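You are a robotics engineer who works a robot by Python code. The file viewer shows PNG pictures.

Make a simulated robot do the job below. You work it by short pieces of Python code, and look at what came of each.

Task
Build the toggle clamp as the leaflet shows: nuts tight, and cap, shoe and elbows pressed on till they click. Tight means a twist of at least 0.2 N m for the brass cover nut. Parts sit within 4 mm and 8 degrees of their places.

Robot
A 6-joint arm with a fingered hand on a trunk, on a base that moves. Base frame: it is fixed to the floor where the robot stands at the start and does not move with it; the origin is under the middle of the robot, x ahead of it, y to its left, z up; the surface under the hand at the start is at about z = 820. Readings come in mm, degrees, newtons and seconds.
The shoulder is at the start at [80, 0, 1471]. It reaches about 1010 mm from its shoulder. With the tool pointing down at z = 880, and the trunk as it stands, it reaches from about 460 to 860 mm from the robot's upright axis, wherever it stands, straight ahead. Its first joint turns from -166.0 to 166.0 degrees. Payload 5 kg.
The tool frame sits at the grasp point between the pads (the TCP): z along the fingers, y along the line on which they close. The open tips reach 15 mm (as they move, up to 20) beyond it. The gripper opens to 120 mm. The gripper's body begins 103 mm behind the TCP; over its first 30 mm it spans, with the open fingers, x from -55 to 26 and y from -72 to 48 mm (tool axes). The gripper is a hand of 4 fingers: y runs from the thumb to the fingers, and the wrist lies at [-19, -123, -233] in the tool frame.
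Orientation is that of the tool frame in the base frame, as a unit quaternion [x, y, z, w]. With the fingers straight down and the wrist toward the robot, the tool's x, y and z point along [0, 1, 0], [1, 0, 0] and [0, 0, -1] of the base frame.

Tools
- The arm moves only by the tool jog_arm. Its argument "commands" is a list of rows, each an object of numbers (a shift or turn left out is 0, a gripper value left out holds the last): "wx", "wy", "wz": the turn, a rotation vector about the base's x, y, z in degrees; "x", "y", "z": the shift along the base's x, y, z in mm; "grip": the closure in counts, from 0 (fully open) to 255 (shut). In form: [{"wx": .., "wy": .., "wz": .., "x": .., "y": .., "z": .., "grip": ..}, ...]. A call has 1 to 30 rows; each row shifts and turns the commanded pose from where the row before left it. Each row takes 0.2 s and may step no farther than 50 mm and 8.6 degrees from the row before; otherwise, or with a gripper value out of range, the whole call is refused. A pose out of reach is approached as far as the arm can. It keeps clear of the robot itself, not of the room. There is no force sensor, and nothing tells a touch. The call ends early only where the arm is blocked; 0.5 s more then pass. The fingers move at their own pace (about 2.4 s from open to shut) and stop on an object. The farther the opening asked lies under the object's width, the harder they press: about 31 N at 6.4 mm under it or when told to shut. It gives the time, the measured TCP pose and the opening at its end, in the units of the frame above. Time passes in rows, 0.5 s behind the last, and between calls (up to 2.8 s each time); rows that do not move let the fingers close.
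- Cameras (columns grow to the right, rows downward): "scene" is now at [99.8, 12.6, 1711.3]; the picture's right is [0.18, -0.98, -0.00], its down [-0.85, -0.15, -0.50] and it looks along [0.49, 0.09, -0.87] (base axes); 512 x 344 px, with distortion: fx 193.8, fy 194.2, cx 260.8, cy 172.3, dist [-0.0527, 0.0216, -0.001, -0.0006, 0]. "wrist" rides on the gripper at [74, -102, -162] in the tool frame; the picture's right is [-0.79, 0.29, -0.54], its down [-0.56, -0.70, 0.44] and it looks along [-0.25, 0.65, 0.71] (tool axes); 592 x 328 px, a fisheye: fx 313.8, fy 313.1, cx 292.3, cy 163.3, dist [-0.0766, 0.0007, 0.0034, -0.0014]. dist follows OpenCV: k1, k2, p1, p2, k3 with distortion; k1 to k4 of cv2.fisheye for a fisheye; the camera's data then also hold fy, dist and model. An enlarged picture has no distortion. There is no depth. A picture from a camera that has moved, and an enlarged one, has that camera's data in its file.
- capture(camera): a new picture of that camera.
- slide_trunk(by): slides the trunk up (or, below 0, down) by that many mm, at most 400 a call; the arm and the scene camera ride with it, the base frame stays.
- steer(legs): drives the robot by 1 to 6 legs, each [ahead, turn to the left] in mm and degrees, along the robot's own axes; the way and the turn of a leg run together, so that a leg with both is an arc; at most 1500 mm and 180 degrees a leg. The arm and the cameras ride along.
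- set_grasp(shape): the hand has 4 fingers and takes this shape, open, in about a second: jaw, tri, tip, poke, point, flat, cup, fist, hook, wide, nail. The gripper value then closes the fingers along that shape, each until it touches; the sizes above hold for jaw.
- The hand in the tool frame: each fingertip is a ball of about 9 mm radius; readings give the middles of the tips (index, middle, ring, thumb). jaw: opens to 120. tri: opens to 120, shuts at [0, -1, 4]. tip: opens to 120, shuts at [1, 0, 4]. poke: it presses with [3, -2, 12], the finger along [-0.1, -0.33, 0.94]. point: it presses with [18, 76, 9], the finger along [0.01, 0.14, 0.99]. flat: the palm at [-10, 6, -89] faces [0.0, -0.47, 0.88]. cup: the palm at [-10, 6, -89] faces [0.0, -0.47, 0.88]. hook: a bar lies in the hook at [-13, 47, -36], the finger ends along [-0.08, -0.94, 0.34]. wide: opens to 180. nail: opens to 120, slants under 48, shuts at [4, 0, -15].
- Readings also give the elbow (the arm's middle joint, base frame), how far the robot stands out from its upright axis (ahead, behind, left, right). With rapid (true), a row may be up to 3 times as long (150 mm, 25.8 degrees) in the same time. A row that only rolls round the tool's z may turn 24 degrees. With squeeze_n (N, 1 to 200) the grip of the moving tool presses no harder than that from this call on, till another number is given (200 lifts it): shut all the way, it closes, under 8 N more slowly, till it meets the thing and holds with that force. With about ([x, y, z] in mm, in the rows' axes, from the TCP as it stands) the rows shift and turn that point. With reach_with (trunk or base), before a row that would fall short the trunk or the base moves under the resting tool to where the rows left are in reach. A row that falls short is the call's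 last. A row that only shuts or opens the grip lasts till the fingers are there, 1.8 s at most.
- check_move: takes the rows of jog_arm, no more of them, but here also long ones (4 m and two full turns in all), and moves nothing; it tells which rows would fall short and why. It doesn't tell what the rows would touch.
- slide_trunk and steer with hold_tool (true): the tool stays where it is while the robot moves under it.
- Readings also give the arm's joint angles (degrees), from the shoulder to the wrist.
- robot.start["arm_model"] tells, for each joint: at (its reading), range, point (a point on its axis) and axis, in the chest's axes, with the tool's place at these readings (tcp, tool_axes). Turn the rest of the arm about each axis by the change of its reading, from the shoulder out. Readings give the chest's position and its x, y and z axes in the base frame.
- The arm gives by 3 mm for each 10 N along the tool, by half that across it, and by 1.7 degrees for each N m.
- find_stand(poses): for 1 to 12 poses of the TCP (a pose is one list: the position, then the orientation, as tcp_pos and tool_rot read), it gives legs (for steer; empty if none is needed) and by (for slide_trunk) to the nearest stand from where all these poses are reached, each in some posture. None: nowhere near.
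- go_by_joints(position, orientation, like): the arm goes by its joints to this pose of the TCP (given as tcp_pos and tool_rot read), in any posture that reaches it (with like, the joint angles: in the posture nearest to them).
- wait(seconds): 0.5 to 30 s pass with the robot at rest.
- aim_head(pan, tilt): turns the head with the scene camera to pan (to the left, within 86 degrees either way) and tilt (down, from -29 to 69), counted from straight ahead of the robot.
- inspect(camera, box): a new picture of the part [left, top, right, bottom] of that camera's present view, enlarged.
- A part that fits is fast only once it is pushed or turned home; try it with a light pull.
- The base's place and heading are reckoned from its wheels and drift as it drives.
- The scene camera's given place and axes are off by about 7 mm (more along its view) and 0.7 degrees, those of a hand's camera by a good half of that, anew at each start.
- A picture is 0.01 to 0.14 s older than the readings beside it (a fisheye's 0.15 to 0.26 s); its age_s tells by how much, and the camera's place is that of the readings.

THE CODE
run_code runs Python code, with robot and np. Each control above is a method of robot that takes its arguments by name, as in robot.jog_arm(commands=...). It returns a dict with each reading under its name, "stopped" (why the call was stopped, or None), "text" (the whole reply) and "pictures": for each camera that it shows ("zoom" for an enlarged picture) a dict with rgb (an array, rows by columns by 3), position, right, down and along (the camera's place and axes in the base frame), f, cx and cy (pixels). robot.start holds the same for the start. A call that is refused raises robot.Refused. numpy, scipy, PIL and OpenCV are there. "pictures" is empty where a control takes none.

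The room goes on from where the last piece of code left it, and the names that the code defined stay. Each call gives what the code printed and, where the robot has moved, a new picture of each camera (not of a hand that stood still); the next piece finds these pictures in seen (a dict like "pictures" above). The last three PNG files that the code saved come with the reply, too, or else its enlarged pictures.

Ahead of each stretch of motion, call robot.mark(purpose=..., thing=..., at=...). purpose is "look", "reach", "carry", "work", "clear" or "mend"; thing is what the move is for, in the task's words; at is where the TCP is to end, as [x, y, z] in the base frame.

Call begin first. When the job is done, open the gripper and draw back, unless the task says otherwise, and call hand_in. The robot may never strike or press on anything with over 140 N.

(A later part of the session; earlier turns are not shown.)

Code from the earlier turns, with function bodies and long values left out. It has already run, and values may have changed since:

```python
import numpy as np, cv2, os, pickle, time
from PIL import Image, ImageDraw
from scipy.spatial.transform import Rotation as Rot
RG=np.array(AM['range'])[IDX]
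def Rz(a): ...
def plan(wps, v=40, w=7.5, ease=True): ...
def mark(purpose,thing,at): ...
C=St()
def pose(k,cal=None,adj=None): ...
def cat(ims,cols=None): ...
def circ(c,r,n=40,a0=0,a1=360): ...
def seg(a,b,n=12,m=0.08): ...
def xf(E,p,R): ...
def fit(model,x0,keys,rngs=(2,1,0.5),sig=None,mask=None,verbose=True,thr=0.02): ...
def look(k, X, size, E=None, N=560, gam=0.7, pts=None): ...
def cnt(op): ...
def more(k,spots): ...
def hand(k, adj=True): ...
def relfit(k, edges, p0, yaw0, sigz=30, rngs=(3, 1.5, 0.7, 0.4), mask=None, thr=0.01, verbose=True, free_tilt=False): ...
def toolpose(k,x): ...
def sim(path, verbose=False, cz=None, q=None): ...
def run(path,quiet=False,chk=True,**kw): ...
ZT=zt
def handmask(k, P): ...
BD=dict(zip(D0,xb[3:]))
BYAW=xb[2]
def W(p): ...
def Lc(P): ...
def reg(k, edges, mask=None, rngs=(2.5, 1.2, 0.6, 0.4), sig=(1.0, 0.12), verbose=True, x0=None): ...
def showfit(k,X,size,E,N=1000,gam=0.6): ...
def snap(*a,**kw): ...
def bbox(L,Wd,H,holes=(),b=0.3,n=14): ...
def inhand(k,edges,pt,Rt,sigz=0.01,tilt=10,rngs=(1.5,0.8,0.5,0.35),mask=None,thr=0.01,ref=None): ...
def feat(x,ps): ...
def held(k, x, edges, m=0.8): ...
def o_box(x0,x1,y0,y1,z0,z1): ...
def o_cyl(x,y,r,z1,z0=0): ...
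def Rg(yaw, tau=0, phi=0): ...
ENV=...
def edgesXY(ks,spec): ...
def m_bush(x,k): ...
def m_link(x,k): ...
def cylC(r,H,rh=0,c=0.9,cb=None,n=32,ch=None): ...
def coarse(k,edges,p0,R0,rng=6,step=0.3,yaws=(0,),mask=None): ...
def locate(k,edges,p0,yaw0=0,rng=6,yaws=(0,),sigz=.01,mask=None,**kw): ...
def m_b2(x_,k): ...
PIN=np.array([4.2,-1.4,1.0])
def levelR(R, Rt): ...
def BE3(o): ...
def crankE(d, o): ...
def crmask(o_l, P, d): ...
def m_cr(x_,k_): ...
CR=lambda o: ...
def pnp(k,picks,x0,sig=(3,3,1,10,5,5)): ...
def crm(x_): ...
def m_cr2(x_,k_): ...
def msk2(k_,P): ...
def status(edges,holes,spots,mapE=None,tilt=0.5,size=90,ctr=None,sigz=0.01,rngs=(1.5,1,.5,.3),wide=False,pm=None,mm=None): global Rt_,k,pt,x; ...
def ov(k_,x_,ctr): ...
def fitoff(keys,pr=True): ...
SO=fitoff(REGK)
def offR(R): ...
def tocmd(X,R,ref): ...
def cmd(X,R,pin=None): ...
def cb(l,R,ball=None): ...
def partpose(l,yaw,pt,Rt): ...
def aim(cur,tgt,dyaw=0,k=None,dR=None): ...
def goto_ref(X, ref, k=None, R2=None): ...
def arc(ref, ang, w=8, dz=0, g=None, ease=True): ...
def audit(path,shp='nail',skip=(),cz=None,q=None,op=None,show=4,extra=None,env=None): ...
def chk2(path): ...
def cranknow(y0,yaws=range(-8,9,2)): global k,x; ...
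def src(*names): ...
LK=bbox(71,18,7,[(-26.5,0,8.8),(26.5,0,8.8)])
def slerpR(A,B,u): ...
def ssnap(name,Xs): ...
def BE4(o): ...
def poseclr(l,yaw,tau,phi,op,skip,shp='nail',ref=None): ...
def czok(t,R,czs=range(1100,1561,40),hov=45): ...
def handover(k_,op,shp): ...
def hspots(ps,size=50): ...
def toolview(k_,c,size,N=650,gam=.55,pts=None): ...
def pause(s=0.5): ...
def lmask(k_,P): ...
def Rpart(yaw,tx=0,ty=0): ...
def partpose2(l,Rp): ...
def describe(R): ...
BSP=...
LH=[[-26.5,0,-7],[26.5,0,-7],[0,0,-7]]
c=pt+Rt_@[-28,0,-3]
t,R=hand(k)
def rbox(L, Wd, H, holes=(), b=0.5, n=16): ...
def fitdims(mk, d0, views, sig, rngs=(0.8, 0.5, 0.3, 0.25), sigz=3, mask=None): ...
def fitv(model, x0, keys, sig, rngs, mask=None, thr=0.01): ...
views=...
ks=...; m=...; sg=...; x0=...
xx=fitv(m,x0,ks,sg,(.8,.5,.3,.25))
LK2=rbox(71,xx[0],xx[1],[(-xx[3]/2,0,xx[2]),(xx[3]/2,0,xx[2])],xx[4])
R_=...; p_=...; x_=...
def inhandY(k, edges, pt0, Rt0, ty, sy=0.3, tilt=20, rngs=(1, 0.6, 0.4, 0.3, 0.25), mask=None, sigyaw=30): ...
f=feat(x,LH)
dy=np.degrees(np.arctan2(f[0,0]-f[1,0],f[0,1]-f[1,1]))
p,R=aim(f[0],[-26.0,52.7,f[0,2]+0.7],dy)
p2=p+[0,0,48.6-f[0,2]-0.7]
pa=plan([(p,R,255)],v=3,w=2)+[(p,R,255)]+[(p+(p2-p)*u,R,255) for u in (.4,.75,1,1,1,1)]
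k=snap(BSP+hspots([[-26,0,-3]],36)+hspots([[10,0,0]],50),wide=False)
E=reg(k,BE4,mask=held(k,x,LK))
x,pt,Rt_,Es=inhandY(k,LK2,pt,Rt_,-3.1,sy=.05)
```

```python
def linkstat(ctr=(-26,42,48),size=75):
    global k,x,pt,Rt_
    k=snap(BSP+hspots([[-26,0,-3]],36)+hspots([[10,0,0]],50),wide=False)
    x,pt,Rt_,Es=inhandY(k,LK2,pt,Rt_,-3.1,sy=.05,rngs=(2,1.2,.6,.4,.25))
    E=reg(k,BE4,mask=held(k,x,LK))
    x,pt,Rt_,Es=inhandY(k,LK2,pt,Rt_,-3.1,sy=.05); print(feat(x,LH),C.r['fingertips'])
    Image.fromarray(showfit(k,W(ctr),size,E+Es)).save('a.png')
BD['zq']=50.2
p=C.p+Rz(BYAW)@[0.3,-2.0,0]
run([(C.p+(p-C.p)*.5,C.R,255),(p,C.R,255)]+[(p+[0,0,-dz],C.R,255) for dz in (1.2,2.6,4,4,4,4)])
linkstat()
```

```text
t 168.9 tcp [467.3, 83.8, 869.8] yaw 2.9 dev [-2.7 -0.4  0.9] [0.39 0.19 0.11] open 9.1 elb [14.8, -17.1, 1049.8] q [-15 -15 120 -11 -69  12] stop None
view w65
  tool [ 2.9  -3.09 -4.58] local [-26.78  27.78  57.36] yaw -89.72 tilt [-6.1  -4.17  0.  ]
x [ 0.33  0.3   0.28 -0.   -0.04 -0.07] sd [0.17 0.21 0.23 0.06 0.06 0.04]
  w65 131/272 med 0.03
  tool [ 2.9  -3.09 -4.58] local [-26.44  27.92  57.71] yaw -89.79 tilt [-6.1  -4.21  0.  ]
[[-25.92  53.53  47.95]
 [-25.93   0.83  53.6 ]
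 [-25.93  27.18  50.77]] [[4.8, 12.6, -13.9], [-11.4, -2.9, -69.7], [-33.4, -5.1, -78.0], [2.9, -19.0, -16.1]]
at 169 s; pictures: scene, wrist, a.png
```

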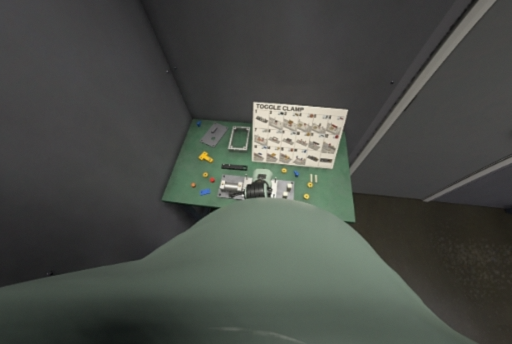

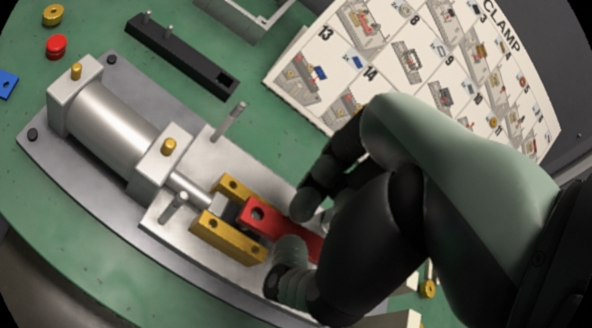

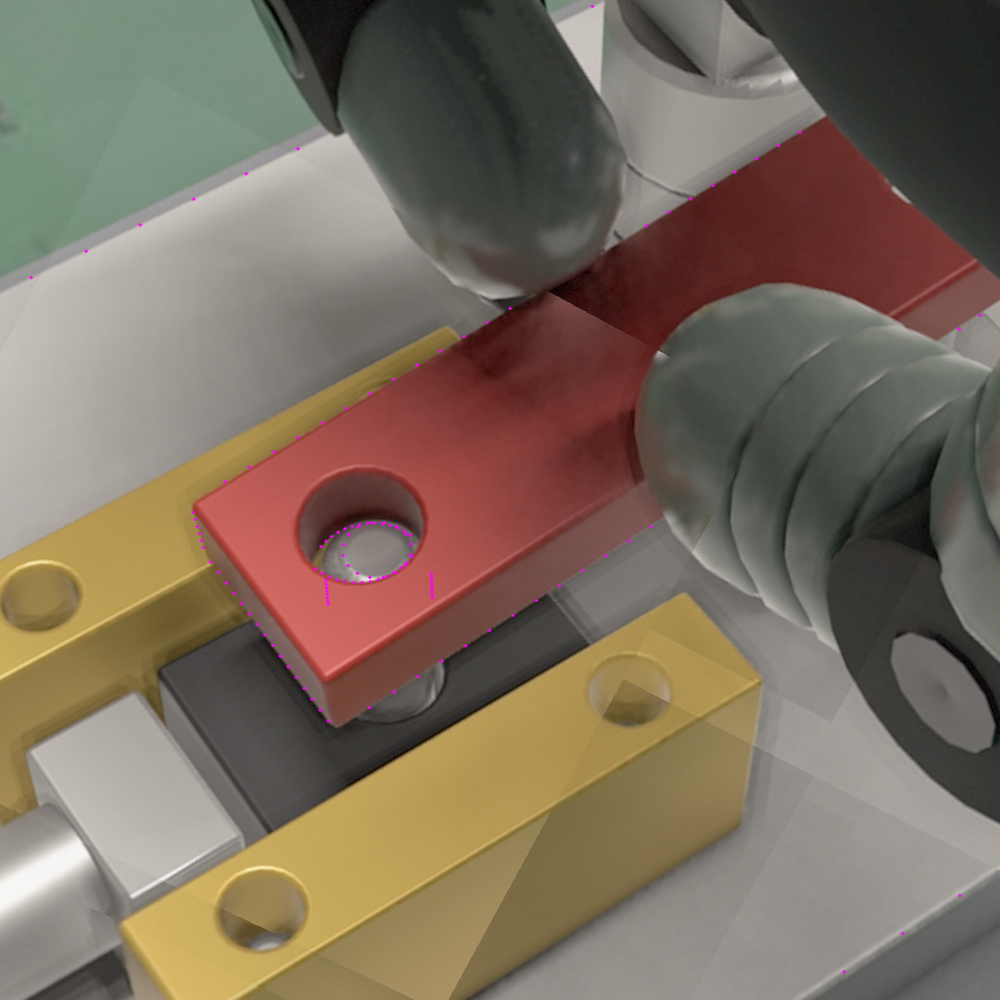

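```python
p=C.p+Rz(BYAW)@[-0.1,-0.7,0]
run([(p,C.R,255)]+[(p+[0,0,-dz],C.R,255) for dz in (1.2,2.6,4,5.4,6.6,6.6,6.6,6.6)])
linkstat()
print(Lc(hand(k)[0]),hand(k)[0]-C.p)
```

```text
t 170.8 tcp [465.9, 80.9, 864.2] yaw 2.9 dev [-4.  -2.6  1.9] [0.31 0.11 0.11] open 9.3 elb [14.8, -18.6, 1046.7] q [-15 -15 120 -10 -68  12] stop None
view w66
  tool [ 1.52 -3.1  -3.37] local [-27.99  24.01  50.97] yaw -90.70 tilt [-6.89 -5.85  0.  ]
x [ 0.64  1.18  0.19  0.    0.01 -0.03] sd [0.16 0.2  0.23 0.06 0.06 0.04]
  w66 130/272 med 0.04
  tool [ 1.56 -3.1  -3.36] local [-27.37  25.16  51.13] yaw -90.97 tilt [-7.32 -6.12  0.  ]
[[-26.    50.55  40.91]
 [-27.25  -2.01  47.55]
 [-26.62  24.27  44.23]] [[4.6, 12.8, -13.8], [-11.4, -2.9, -69.7], [-33.4, -5.1, -78.0], [5.3, -17.5, -15.3]]
[-24.2   23.42  47.92] [-2.66 -1.19  2.07]
at 171 s; pictures: scene, wrist, a.png
```

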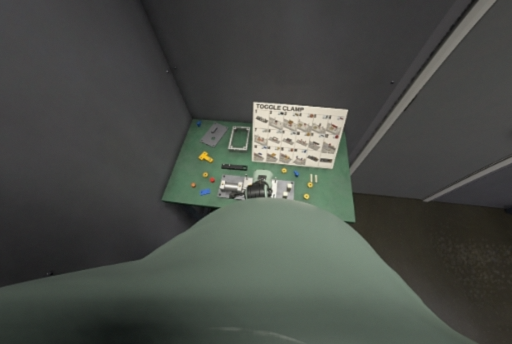

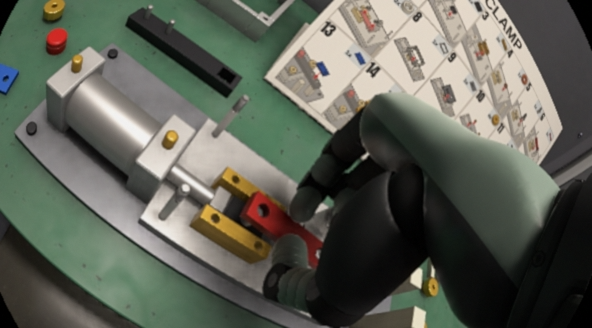

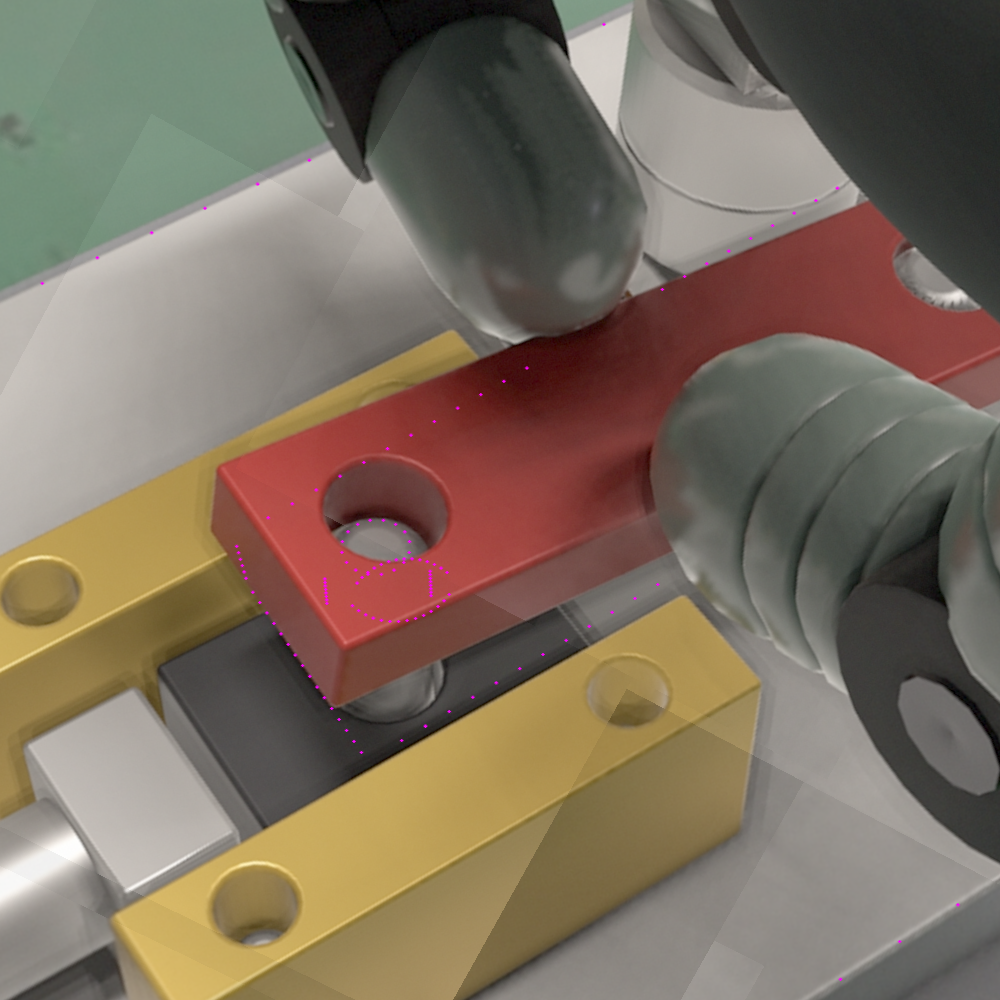

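```python
x0=pnp(k,[([-35.3,8.9,-.1],(219,467)),([-35.3,-8.9,-.1],(345,643)),([-35.3,-8.9,-6.9],(336,707)),([-35.3,8.9,-6.9],(212,530)),([-26.5,0,0],(387,508))],np.r_[W([-26.3,26.5,51.5]),BYAW-90,8,-3],sig=(1,1,1,2,10,10))
print(feat(x0,LH))
pt,Rt_=toolpose(k,x0); print(pt)
for ty in (-2.4,-3.1):
    x,p_,R_,Es=inhandY(k,LK2,pt,Rt_,ty,sy=.05,rngs=(1.2,.6,.4,.25)); print(feat(x,LH+[[26.5,0,0]]))
Image.fromarray(showfit(k,W([-26,30,48]),85,E+Es+[circ(W([-26.2,.55,49.5]),2.3,16)])).save('a.png')
```

```text
pnp [463.78  84.93 867.99 -87.86   8.76  -0.88] res [-0.11 -0.07 -0.03  0.07  0.26 -0.11  0.03 -0.02 -0.15  0.1 ]
[[-27.11  53.5   48.68]
 [-27.65   1.11  40.64]
 [-27.38  27.31  44.66]]
[ 2.63 -3.26 -3.88]
  tool [ 2.08 -2.4  -3.98] local [-26.67  25.71  51.73] yaw -90.61 tilt [ 6.6  -5.23  0.  ]
[[-25.9   52.84  47.87]
 [-26.18   0.19  41.74]
 [-26.04  26.51  44.81]
 [-26.81  -0.61  48.66]]
  tool [ 2.39 -3.08 -4.97] local [-27.38  26.07  52.69] yaw -90.47 tilt [ 7.03 -5.53  0.  ]
[[-26.65  53.23  49.04]
 [-26.77   0.63  42.52]
 [-26.71  26.93  45.78]
 [-27.44  -0.23  49.43]]
at 171 s; pictures: a.png
```

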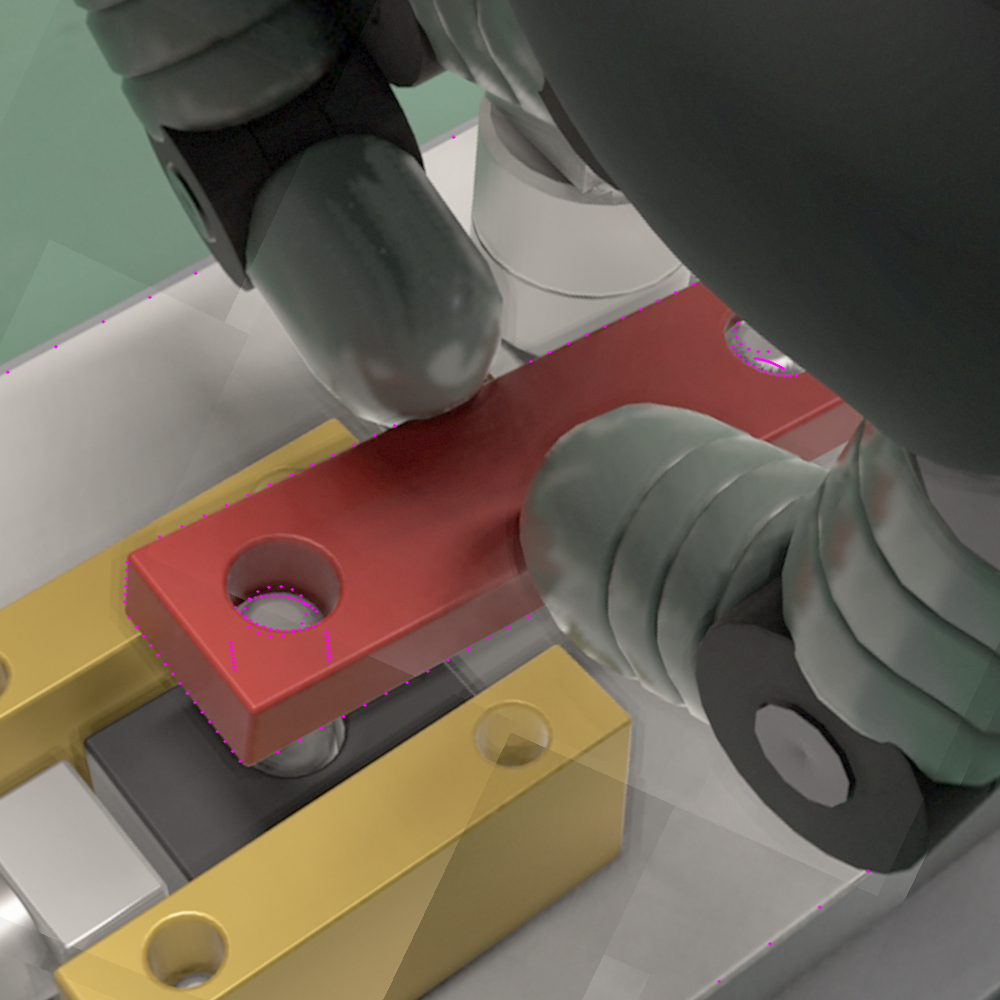

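```python
pt,Rt_=p_,R_
NP_=np.array([4.2,-3,-2.0])
c=C.p+C.R@(NP_+SO[3:]); pa=[]
for u in (.2,.45,.7,.9,1,1,1,1):
    Q=Rot.from_rotvec(Rz(BYAW)@[1,0,0]*np.radians(-7*u)).as_matrix(); pa.append((c+Q@(C.p-c)+[0,0,-2.6*u]+Rz(BYAW)@[0.3*u,0,0],Q@C.R,255))
print(describe(pa[-1][1]))
run(pa)
k=snap(BSP+hspots([[-26,0,-3]],36)+hspots([[10,0,0]],50),wide=False)
E=reg(k,BE4,mask=held(k,x,LK,2)); print(Lc(hand(k)[0]),hand(k)[0]-C.p,C.r['fingertips'])
Image.fromarray(showfit(k,W([-26,30,45]),85,E)).save('a.png')
```

```text
yaw 0.1 tau -10.3 phi 1.2
t 172.5 tcp [468.1, 80.8, 861.3] yaw 3.3 dev [-2.2 -1.8  1. ] [0.15 0.32 0.42] open 9.2 elb [21.3, -19.9, 1047.7] q [-20 -14 118 -19 -70  15] stop None
view w67
x [ 0.43  1.19  0.01  0.03 -0.02 -0.05] sd [0.16 0.22 0.21 0.07 0.06 0.04]
  w67 113/272 med 0.04
[-23.    23.64  45.03] [-1.83 -0.    1.17] [[4.6, 12.8, -13.8], [-11.4, -2.9, -69.7], [-33.4, -5.1, -78.0], [2.9, -18.9, -16.6]]
at 173 s; pictures: scene, wrist, a.png
```

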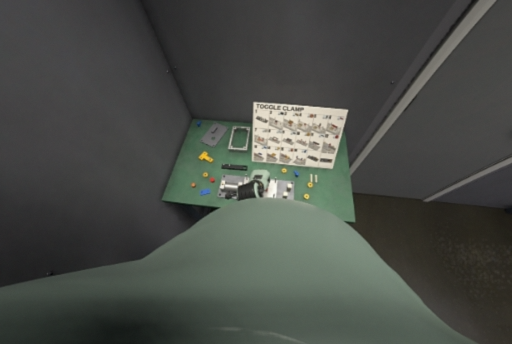

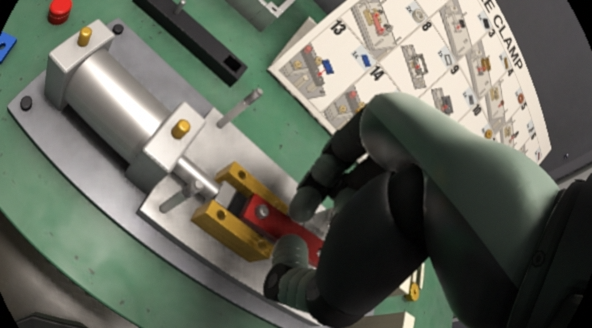

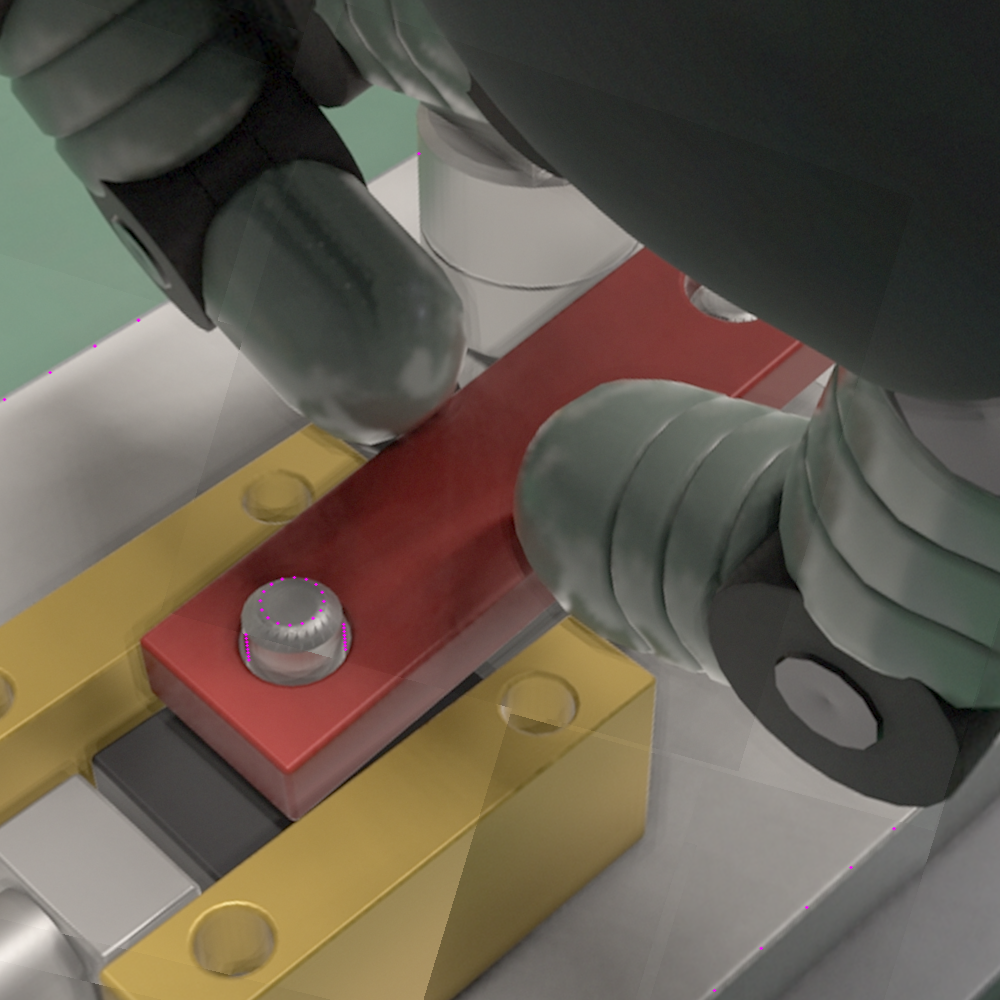

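```python
mark('clear','red link',C.p+[0,0,45])
g=cnt(25)
run([(C.p,C.R,g)]*4)
k=snap(BSP+[(W([-26,50,42]),45),(W([-26,5,42]),45)],wide=False)
E=reg(k,BE4,mask=held(k,np.r_[W([-26,26.5,42]),BYAW-90,0,0],LK,2)); print(Lc(hand(k)[0]),hand(k)[0]-C.p,C.r['fingertips'])
Ee=xf(LK(Rz(-BYAW+90)@(pose(k)[0]-W([-26,26.6,40.3]))),W([-26,26.6,40.3]),Rz(BYAW-90))
Image.fromarray(showfit(k,W([-26,30,42]),85,E+Ee)).save('a.png')
```

```text
t 174.3 tcp [468.0, 80.7, 861.6] yaw 3.3 dev [-2.3 -1.9  1.3] [0.15 0.32 0.42] open 24.5 elb [21.3, -19.9, 1047.7] q [-20 -14 118 -19 -70  14] stop None
view w68
x [0.4  0.91 0.14 0.07 0.01 0.03] sd [0.16 0.21 0.21 0.07 0.06 0.04]
  w68 111/272 med 0.04
[-23.13  23.49  45.32] [-1.94 -0.16  1.46] [[4.2, 21.9, -14.4], [-11.9, -4.9, -55.5], [-33.6, -8.6, -65.9], [2.7, -23.3, -16.8]]
at 174 s; pictures: scene, wrist, a.png
```

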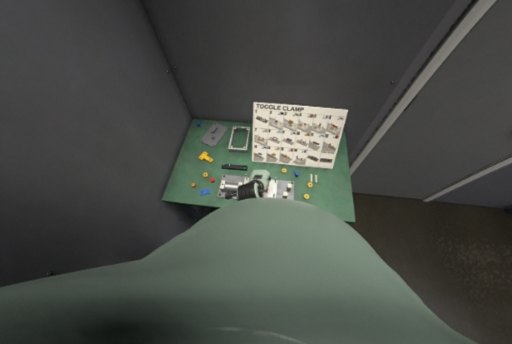

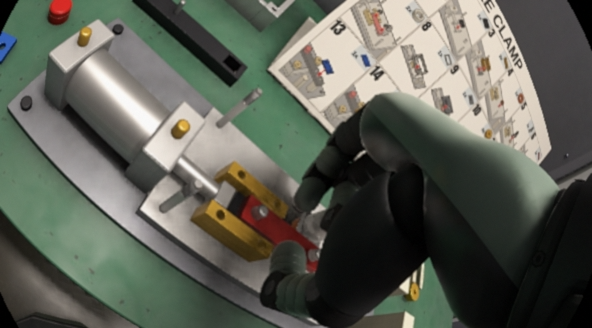

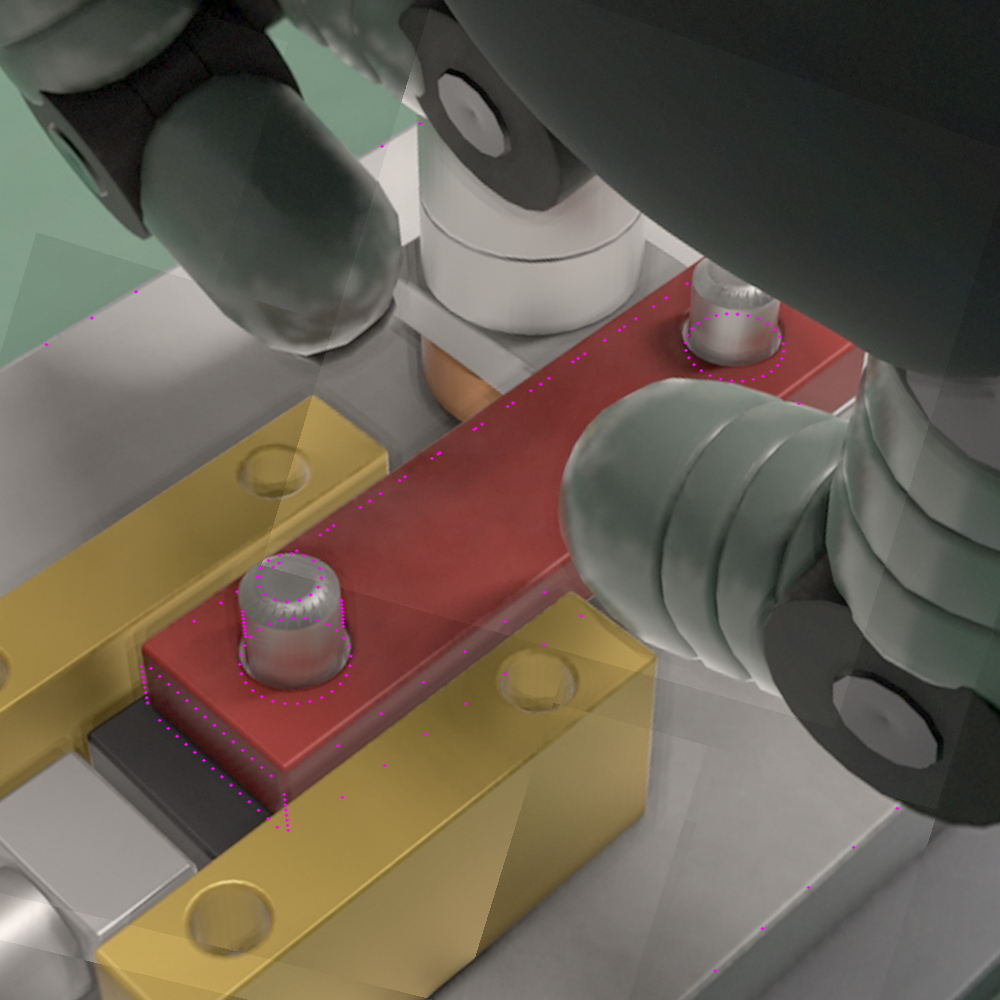

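```python
x,xt,Es=relfit(k,LK,W([-26,26.6,41.8]),BYAW-90,sigz=3,rngs=(.8,.5,.3),mask=lambda k_,P:handmask(k_,P)&(Lc(P)[:,2]>39)); print(Lc(x[:3]),x[3]-BYAW)
ENV['link']=o_box(-35,-17,-9,62,0,42); ENV['pin']=o_cyl(-26,52.9,3.9,50.2); ENV['wall']=lambda P: 423-P[:,0]
print(RG)
rA=Lc(np.array([416,-120,ZT])); print(rA)
czs=range(1280,1561,20)
for nm,l,sk in (('A',[rA[0],rA[1],0],('table',)),('sliderpin',[-26,52.9,44],('link','pin')),('crankpin',[-26,.5,44],('link',))):
    print(nm)
    for yaw in (-120,-105,-90,-75,-60,-45,-30,0,30,60,90):
        t,R,c=poseclr(l,yaw,0,3,24,sk); print('  ',yaw,c[:3],czok(t,R,czs,hov=35))
```

```text
x [465.92  84.94 857.59 -86.77  -0.     0.  ] sd [0.15 0.11 0.21 0.08 0.   0.  ]
  w68 114/200 med 0.04
[-25.4   26.15  41.18] -89.58388226077217
[[-164.  164.]
 [ -66.  124.]
 [   2.  147.]
 [-164.  164.]
 [-115.  115.]
 [-172.  172.]]
[ -85.32 -176.1     0.  ]
A
   -120 [(7.0, 'thumb', 'posts'), (68.3, 'thumb', 'sNR'), (69.5, 'thumb', 'plate')] (1500, 1560)
   -105 [(4.1, 'thumb', 'posts'), (65.6, 'thumb', 'plate'), (65.6, 'thumb', 'sNR')] (1420, 1560)
   -90 [(13.2, 'thumb', 'posts'), (67.5, 'thumb', 'plate'), (69.1, 'thumb', 'sNR')] (1360, 1560)
   -75 [(27.0, 'thumb', 'posts'), (74.4, 'thumb', 'plate'), (74.5, 'cam', 'sNR')] (1280, 1560)
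   -60 [(39.6, 'thumb', 'posts'), (77.3, 'cam', 'sNR'), (84.9, 'thumb', 'plate')] (1280, 1300)
   -45 [(51.2, 'thumb', 'posts'), (91.5, 'cam', 'sNR'), (97.1, 'thumb', 'plate')] None
   -30 [(61.3, 'thumb', 'posts'), (109.7, 'thumb', 'plate'), (113.1, 'cam', 'sNR')] None
   0 [(48.0, 'index', 'posts'), (114.7, 'index', 'sNR'), (114.8, 'index', 'plate')] (1280, 1320)
   30 [(28.9, 'index', 'posts'), (89.4, 'index', 'plate'), (93.7, 'index', 'sNR')] (1300, 1560)
   60 [(12.9, 'index', 'posts'), (71.1, 'index', 'plate'), (74.3, 'index', 'sNR')] (1420, 1560)
   90 [(18.6, 'index', 'posts'), (69.5, 'index', 'plate'), (75.2, 'index', 'sNR')] (1520, 1560)
sliderpin
   -120 [(1.0, 'thumb', 'rail2'), (3.7, 'index', 'rail1'), (6.0, 'thumb', 'rod')] None
   -105 [(2.6, 'thumb', 'rail2'), (4.8, 'index', 'rail1'), (5.9, 'thumb', 'rod')] None
   -90 [(5.0, 'thumb', 'rail1'), (5.1, 'thumb', 'cyl'), (5.1, 'thumb', 'port1')] (1540, 1560)
   -75 [(-2.7, 'thumb', 'sNL'), (-1.7, 'index', 'crank'), (2.0, 'thumb', 'rail1')] (1480, 1560)
   -60 [(-9.0, 'thumb', 'sNL'), (-2.7, 'index', 'crank'), (0.9, 'thumb', 'rail1')] (1400, 1560)
   -45 [(0.9, 'thumb', 'rail1'), (1.0, 'thumb', 'sNL'), (3.7, 'index', 'rail2')] (1340, 1560)
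   -30 [(0.9, 'thumb', 'rail1'), (3.7, 'index', 'rail2'), (5.7, 'mid', 'crank')] (1300, 1560)
   0 [(-1.4, 'ring', 'crank'), (0.9, 'thumb', 'rail1'), (3.8, 'index', 'rail2')] (1300, 1400)
   30 [(0.9, 'thumb', 'rail1'), (3.7, 'index', 'rail2'), (7.9, 'ring', 'crank')] (1280, 1560)
   60 [(1.0, 'thumb', 'rail1'), (3.7, 'index', 'rail2'), (9.0, 'index', 'rod')] (1300, 1560)
   90 [(2.8, 'thumb', 'crank'), (5.0, 'thumb', 'rail2'), (6.0, 'thumb', 'rail1')] (1420, 1560)
crankpin
   -120 [(-4.6, 'index', 'sNR'), (3.9, 'thumb', 'crank'), (5.1, 'thumb', 'rail2')] None
   -105 [(3.6, 'index', 'sNR'), (4.8, 'thumb', 'rail2'), (5.1, 'thumb', 'pin')] (1560, 1560)
   -90 [(2.3, 'thumb', 'pin'), (2.8, 'mid', 'sNR'), (7.2, 'thumb', 'rail1')] (1520, 1560)
   -75 [(3.8, 'ring', 'sNR'), (4.6, 'thumb', 'rail1'), (5.9, 'thumb', 'pin')] (1440, 1560)
   -60 [(3.3, 'index', 'crank'), (3.6, 'ring', 'sNR'), (5.5, 'thumb', 'rail1')] (1380, 1560)
   -45 [(-2.3, 'index', 'crank'), (5.1, 'ring', 'sNR'), (7.1, 'index', 'pivot')] (1320, 1560)
   -30 [(-8.2, 'index', 'crank'), (3.0, 'index', 'pivot'), (7.0, 'ring', 'sNR')] (1280, 1560)
   0 [(-13.9, 'index', 'crank'), (0.7, 'index', 'pivot'), (13.8, 'ring', 'sNR')] (1300, 1380)
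   30 [(-10.3, 'mid', 'crank'), (3.9, 'index', 'pivot'), (6.9, 'thumb', 'sNR')] (1280, 1560)
   60 [(-12.0, 'thumb', 'sNR'), (-8.0, 'mid', 'crank'), (8.2, 'index', 'rail2')] (1320, 1560)
   90 [(-4.2, 'mid', 'crank'), (9.6, 'index', 'pin'), (9.7, 'index', 'rail1')] (1460, 1560)
at 174 s; pictures: none, as the robot has not moved
```

```python
RA=Rg(-75+BYAW,0,3)
hov=cmd(W([rA[0],rA[1],32]),RA)
p1=C.p+[0,3,42]; R1=Rg(BYAW-4,-6,1.5)
pm_=cmd(W([-45,-70,118]),Rg(-50,0,3))
path=plan([(p1,R1,cnt(27)),(p1*.7+pm_*.3+[12,0,22],Rg(-22,0,2),cnt(27)),(pm_,Rg(-50,0,3),cnt(27)),(hov+[0,5,55],RA,cnt(27)),(hov,RA,cnt(27))],v=36,w=7.5)
audit(path,'nail',op=27,show=6); audit(path[3:],'nail',op=27,show=6); print(chk2(path)); print(np.round(sim(path)[:,:6]))
```

```text
margins [143.8  51.2  18.8 125.9  19.1 102.8] err 0.00 max step [4.7 1.  4.2 3.5 4.7 5.8]
rows 15 [(10.9, 'mid', 'crank', 0), (16.9, 'thumb', 'rail1', 0), (18.8, 'index', 'rail2', 0), (19.2, 'thumb', 'link', 0), (21.8, 'thumb', 'pin', 0), (24.5, 'thumb', 'posts', 10)]
margins [145.7  51.2  18.8 125.9  19.1 102.8] err 0.00 max step [4.7 1.  4.  3.5 3.8 5.5]
rows 12 [(24.5, 'thumb', 'posts', 7), (30.8, 'thumb', 'table', 11), (31.0, 'index', 'crank', 0), (47.5, 'thumb', 'sNR', 4), (57.2, 'index', 'sFR', 2), (64.7, 'index', 'pivot', 0)]
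every row is in reach
[[-20. -14. 120. -19. -72.  16.]
 [-19. -13. 125. -18. -77.  19.]
 [-19. -12. 126. -20. -80.  25.]
 [-18. -12. 127. -22. -83.  30.]
 [-18. -11. 128. -24. -86.  36.]
 [-18. -12. 128. -28. -88.  41.]
 [-17. -12. 128. -31. -91.  46.]
 [-16. -12. 128. -34. -93.  51.]
 [-15. -12. 128. -36. -96.  55.]
 [-11. -13. 127. -37. -96.  58.]
 [ -7. -13. 126. -38. -96.  61.]
 [ -2. -13. 125. -38. -96.  63.]
 [ -0. -14. 121. -38. -92.  66.]
 [ -0. -15. 117. -38. -89.  68.]
 [  0. -15. 116. -38. -87.  69.]]
at 174 s; pictures: scene, wrist
```

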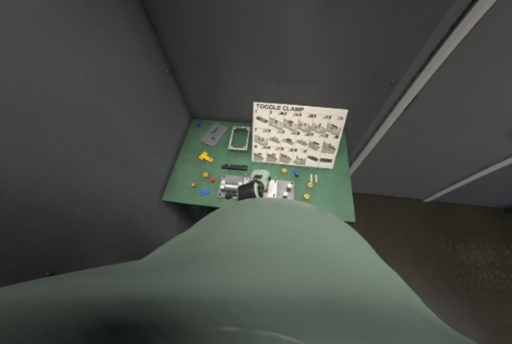

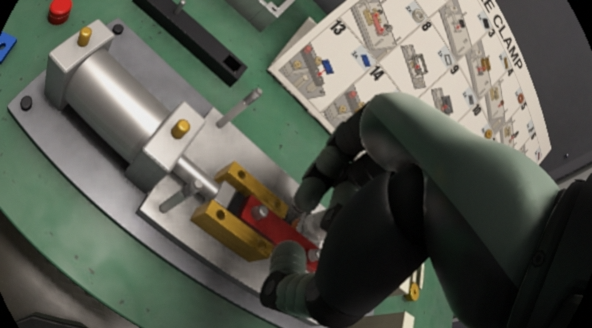

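```python
a=look('s49',W([-25,-100,40]),130,N=700); b=look('w31',W([-25,-100,40]),130,N=700) ; c_=look('w2',W([-25,-100,40]),130,N=700); d_=look('w17',W([-25,-100,40]),130,N=700)
cat([a,b,c_,d_],2).save('a.png')
```

```text
at 174 s; pictures: a.png
```

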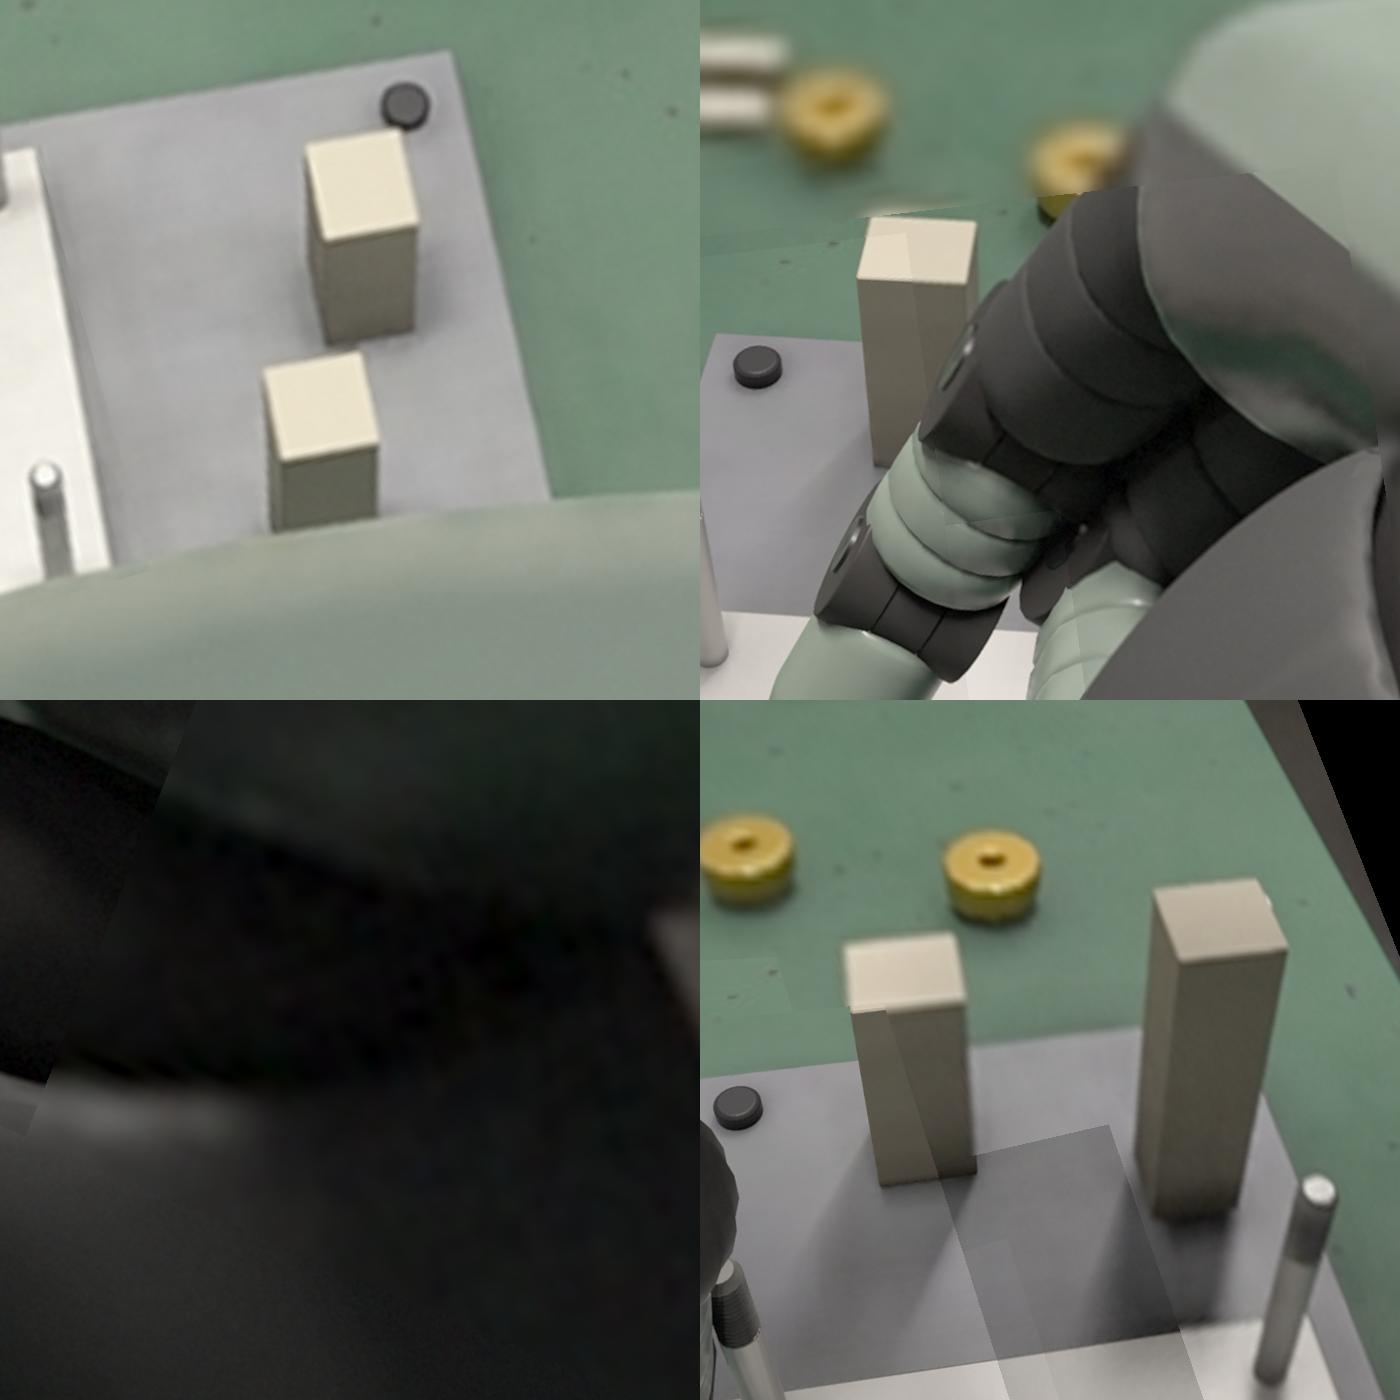

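```python
o_=edgesXY(None,{'Ffl':{'s49':(305,146),'w17':(151,311),'w31':(158,278)},'Ffr':{'s49':(400,130),'w17':(143,243),'w31':(172,217)},'Fnr':{'s49':(418,225),'w17':(253,233),'w31':(277,222)},'Fnl':{'s49':(325,239),'w17':(266,301),'w31':(267,283)},
 'Nfl':{'s49':(263,369),'w17':(480,262)},'Nfr':{'s49':(360,353),'w17':(453,190)},'Nnr':{'s49':(379,445),'w17':(558,180)},'Nnl':{'s49':(281,460),'w17':(587,250)}})
F=Lc(np.array([o_[n] for n in o_ if n[0]=='F'])); N_=Lc(np.array([o_[n] for n in o_ if n[0]=='N'])); print(F.mean(0),N_.mean(0))
PF,PN=F.mean(0),N_.mean(0)
ENV.pop('posts'); ENV['postF']=o_box(PF[0]-9,PF[0]+9,PF[1]-9,PF[1]+9,0,PF[2]); ENV['postN']=o_box(PN[0]-9,PN[0]+9,PN[1]-9,PN[1]+9,0,PN[2])
for yw in (-75,-80):
    RA=Rg(yw+BYAW,0,3)
    hov=cmd(W([rA[0],rA[1],30]),RA)
    pm_=cmd(W([-48,-80,132]),Rg(-50,0,3))
    path=plan([(p1,R1,cnt(27)),(p1*.7+pm_*.3+[12,0,22],Rg(-22,0,2),cnt(27)),(pm_,Rg(-50,0,3),cnt(27)),(hov+[0,0,75],RA,cnt(27)),(hov,RA,cnt(27))],v=36,w=7.5)
    audit(path[3:],'nail',op=27,show=4); pa2=path+[(hov-[0,0,33],RA,cnt(27))]; audit(pa2[-1:],'nail',op=27); print(chk2(pa2),np.round(sim(pa2)[-1,:6],1))
```

```text
Ffl [506.99 -37.45 873.23] [  9.62 -98.11  56.82] [0.12 0.28 0.35]
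Ffr [508.23 -55.45 873.07] [   9.97 -116.15   56.66] [0.13 0.54 0.42]
Fnr [488.29 -55.99 873.3 ] [  -9.97 -115.71   56.89] [0.18 0.35 0.17]
Fnl [487.38 -38.48 873.05] [-10.02 -98.18  56.63] [0.32 0.16 0.27]
Nfl [454.47 -23.   892.21] [-42.14 -81.1   75.8 ] [0.19 0.19]
Nfr [455.35 -40.59 892.44] [-42.11 -98.72  76.03] [0.06 0.06]
Nnr [437.41 -41.52 892.17] [-60.08 -98.76  75.76] [0.09 0.09]
Nnl [437.01 -24.04 891.82] [-59.62 -81.29  75.41] [0.06 0.06]
[  -0.1  -107.04   56.75] [-50.99 -89.97  75.75]
margins [146.2  51.2  16.7 126.   17.5 102.6] err 0.01 max step [4.6 1.1 5.  3.4 4.8 5.3]
rows 12 [(28.8, 'thumb', 'table', 11), (34.4, 'thumb', 'postN', 11), (35.3, 'index', 'crank', 0), (57.5, 'thumb', 'sNR', 3)]
margins [163.9  51.1  36.8 125.9  32.3  99.2] err 0.00 max step 
rows 1 [(-4.2, 'thumb', 'table', 0), (32.9, 'thumb', 'postN', 0), (71.6, 'cam', 'sNR', 0), (73.1, 'thumb', 'plate', 0)]
every row is in reach [  0.1 -14.9 110.2 -38.1 -82.7  72.8]
margins [146.1  52.7  16.8 124.4  14.5  98.2] err 0.01 max step [3.5 1.1 4.8 3.4 4.6 5.2]
rows 13 [(28.8, 'thumb', 'table', 12), (29.8, 'thumb', 'postN', 12), (34.4, 'index', 'crank', 0), (57.3, 'thumb', 'sNR', 3)]
margins [163.1  52.6  38.1 125.   28.3  94.7] err 0.00 max step 
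rows 1 [(-4.2, 'thumb', 'table', 0), (28.0, 'thumb', 'postN', 0), (70.2, 'thumb', 'plate', 0), (72.2, 'thumb', 'postF', 0)]
every row is in reach [ -0.9 -13.4 108.9 -39.  -86.7  77.3]
at 174 s; pictures: scene, wrist
```

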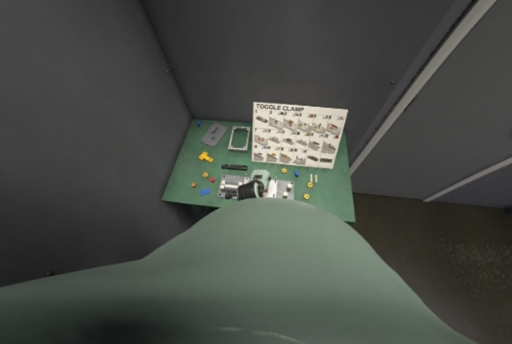

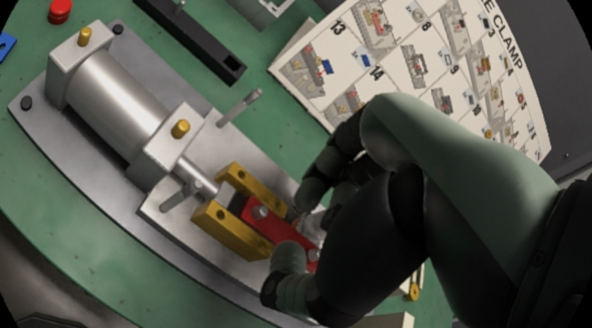

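```python
RA=Rg(-78+BYAW,0,3); hov=cmd(W([rA[0],rA[1],26]),RA)
pm_=cmd(W([-48,-80,118]),Rg(-50,0,3))
path=plan([(p1,R1,cnt(27)),(p1*.7+pm_*.3+[12,0,22],Rg(-22,0,2),cnt(27)),(pm_,Rg(-50,0,3),cnt(27)),(hov+[0,0,70],RA,cnt(27)),(hov,RA,cnt(27))],v=36,w=7.5)
audit(path[2:],'nail',op=27,show=4)
mark('reach','grey ring',hov-[0,0,27])
run(path+[path[-1]]*3)
XA=W([rA[0],rA[1],7])
k=snap([(XA,40),(XA,90),(C.p,70)],wide=True)
RING=cylC(8,7,4.3,c=.7)
Image.fromarray(look(k,XA,70,N=900,pts=[XA])).save('a.png')
```

```text
margins [145.3  52.1  18.3 125.1  17.2  99.5] err 0.00 max step [3.7 1.  4.8 3.3 4.5 5.4]
rows 14 [(21.6, 'index', 'crank', 0), (24.8, 'thumb', 'table', 13), (30.7, 'thumb', 'postN', 13), (47.6, 'thumb', 'sNR', 5)]
t 178.2 tcp [410.6, -124.8, 843.6] yaw -74.8 dev [-3.8 -2.2  0.7] [ 0.16 -0.39  0.37] open 25.8 elb [16.0, 0.8, 1050.3] q [  0 -15 115 -38 -88  72] stop None
view w69
at 178 s; pictures: scene, wrist, a.png
```

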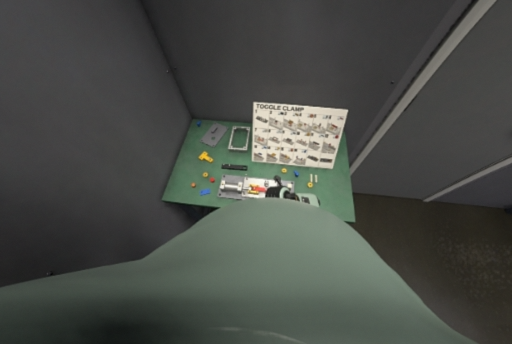

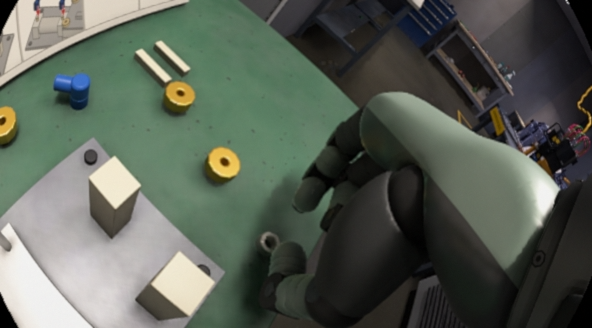

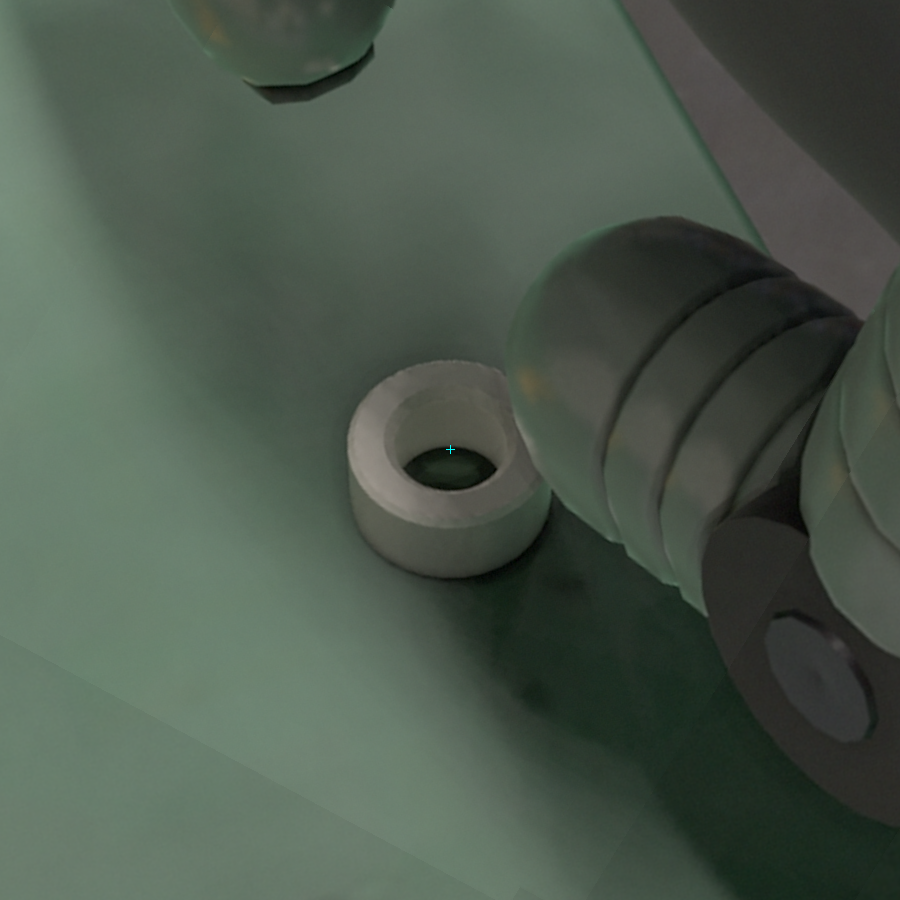

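```python
more(k,[(W([0,-107,50]),50),(W([-51,-90,70]),45),(W([-25,-110,10]),110),([478,-136,ZT+8],40),([540,-152,ZT+8],45),([587,-85,ZT+14],55),([601,-15,ZT+8],45)])
def POSTE(o):
    E=[]
    for c,L_,W_,z in (((0,-107),20,18,56.75),((-51,-90),18,17.8,75.75)):
        f=bbox(L_,W_,z-8)(o-[c[0],c[1],z]); E+=xf([e for i,e in enumerate(f) if i<4 or (i-4)%2==1],[c[0],c[1],z],np.eye(3))
    return E
E=reg(k,POSTE)
def m(x_,kk):
    p_=np.r_[x_[:2],ZT+x_[2]]; return xf(cylC(x_[3],x_[2],x_[4],c=x_[5])(pose(kk)[0]-p_),p_,np.eye(3))
xr=fit(m,[*XA[:2],8,8,4.4,.8],[k],rngs=(1.5,.8,.5,.3),sig=[5,5,1,1,1,.3],mask=handmask,thr=.01)
print(Lc(np.r_[xr[:2],ZT]),xr[2:])
cat([look(k,np.r_[xr[:2],ZT+4],30,m(xr,k),N=700),look(k,W([-25,-110,50]),130,E,N=700)]).save('a.png')
t,R=hand(k); print(Lc(t+R@PIN))
```

```text
x [-1.    1.84 -0.07  0.07 -0.03 -0.15] sd [0.17 0.2  0.14 0.09 0.08 0.07]
  w69 173/176 med 0.06
x [ 415.66 -119.95    7.46    7.82    4.11    0.89] sd [0.1  0.2  0.54 0.09 0.07 0.26]
  w69 69/108 med 0.10
[ -85.65 -176.03    0.  ] [7.46 7.82 4.11 0.89]
[ -88.1  -176.44   25.7 ]
at 178 s; pictures: a.png
```

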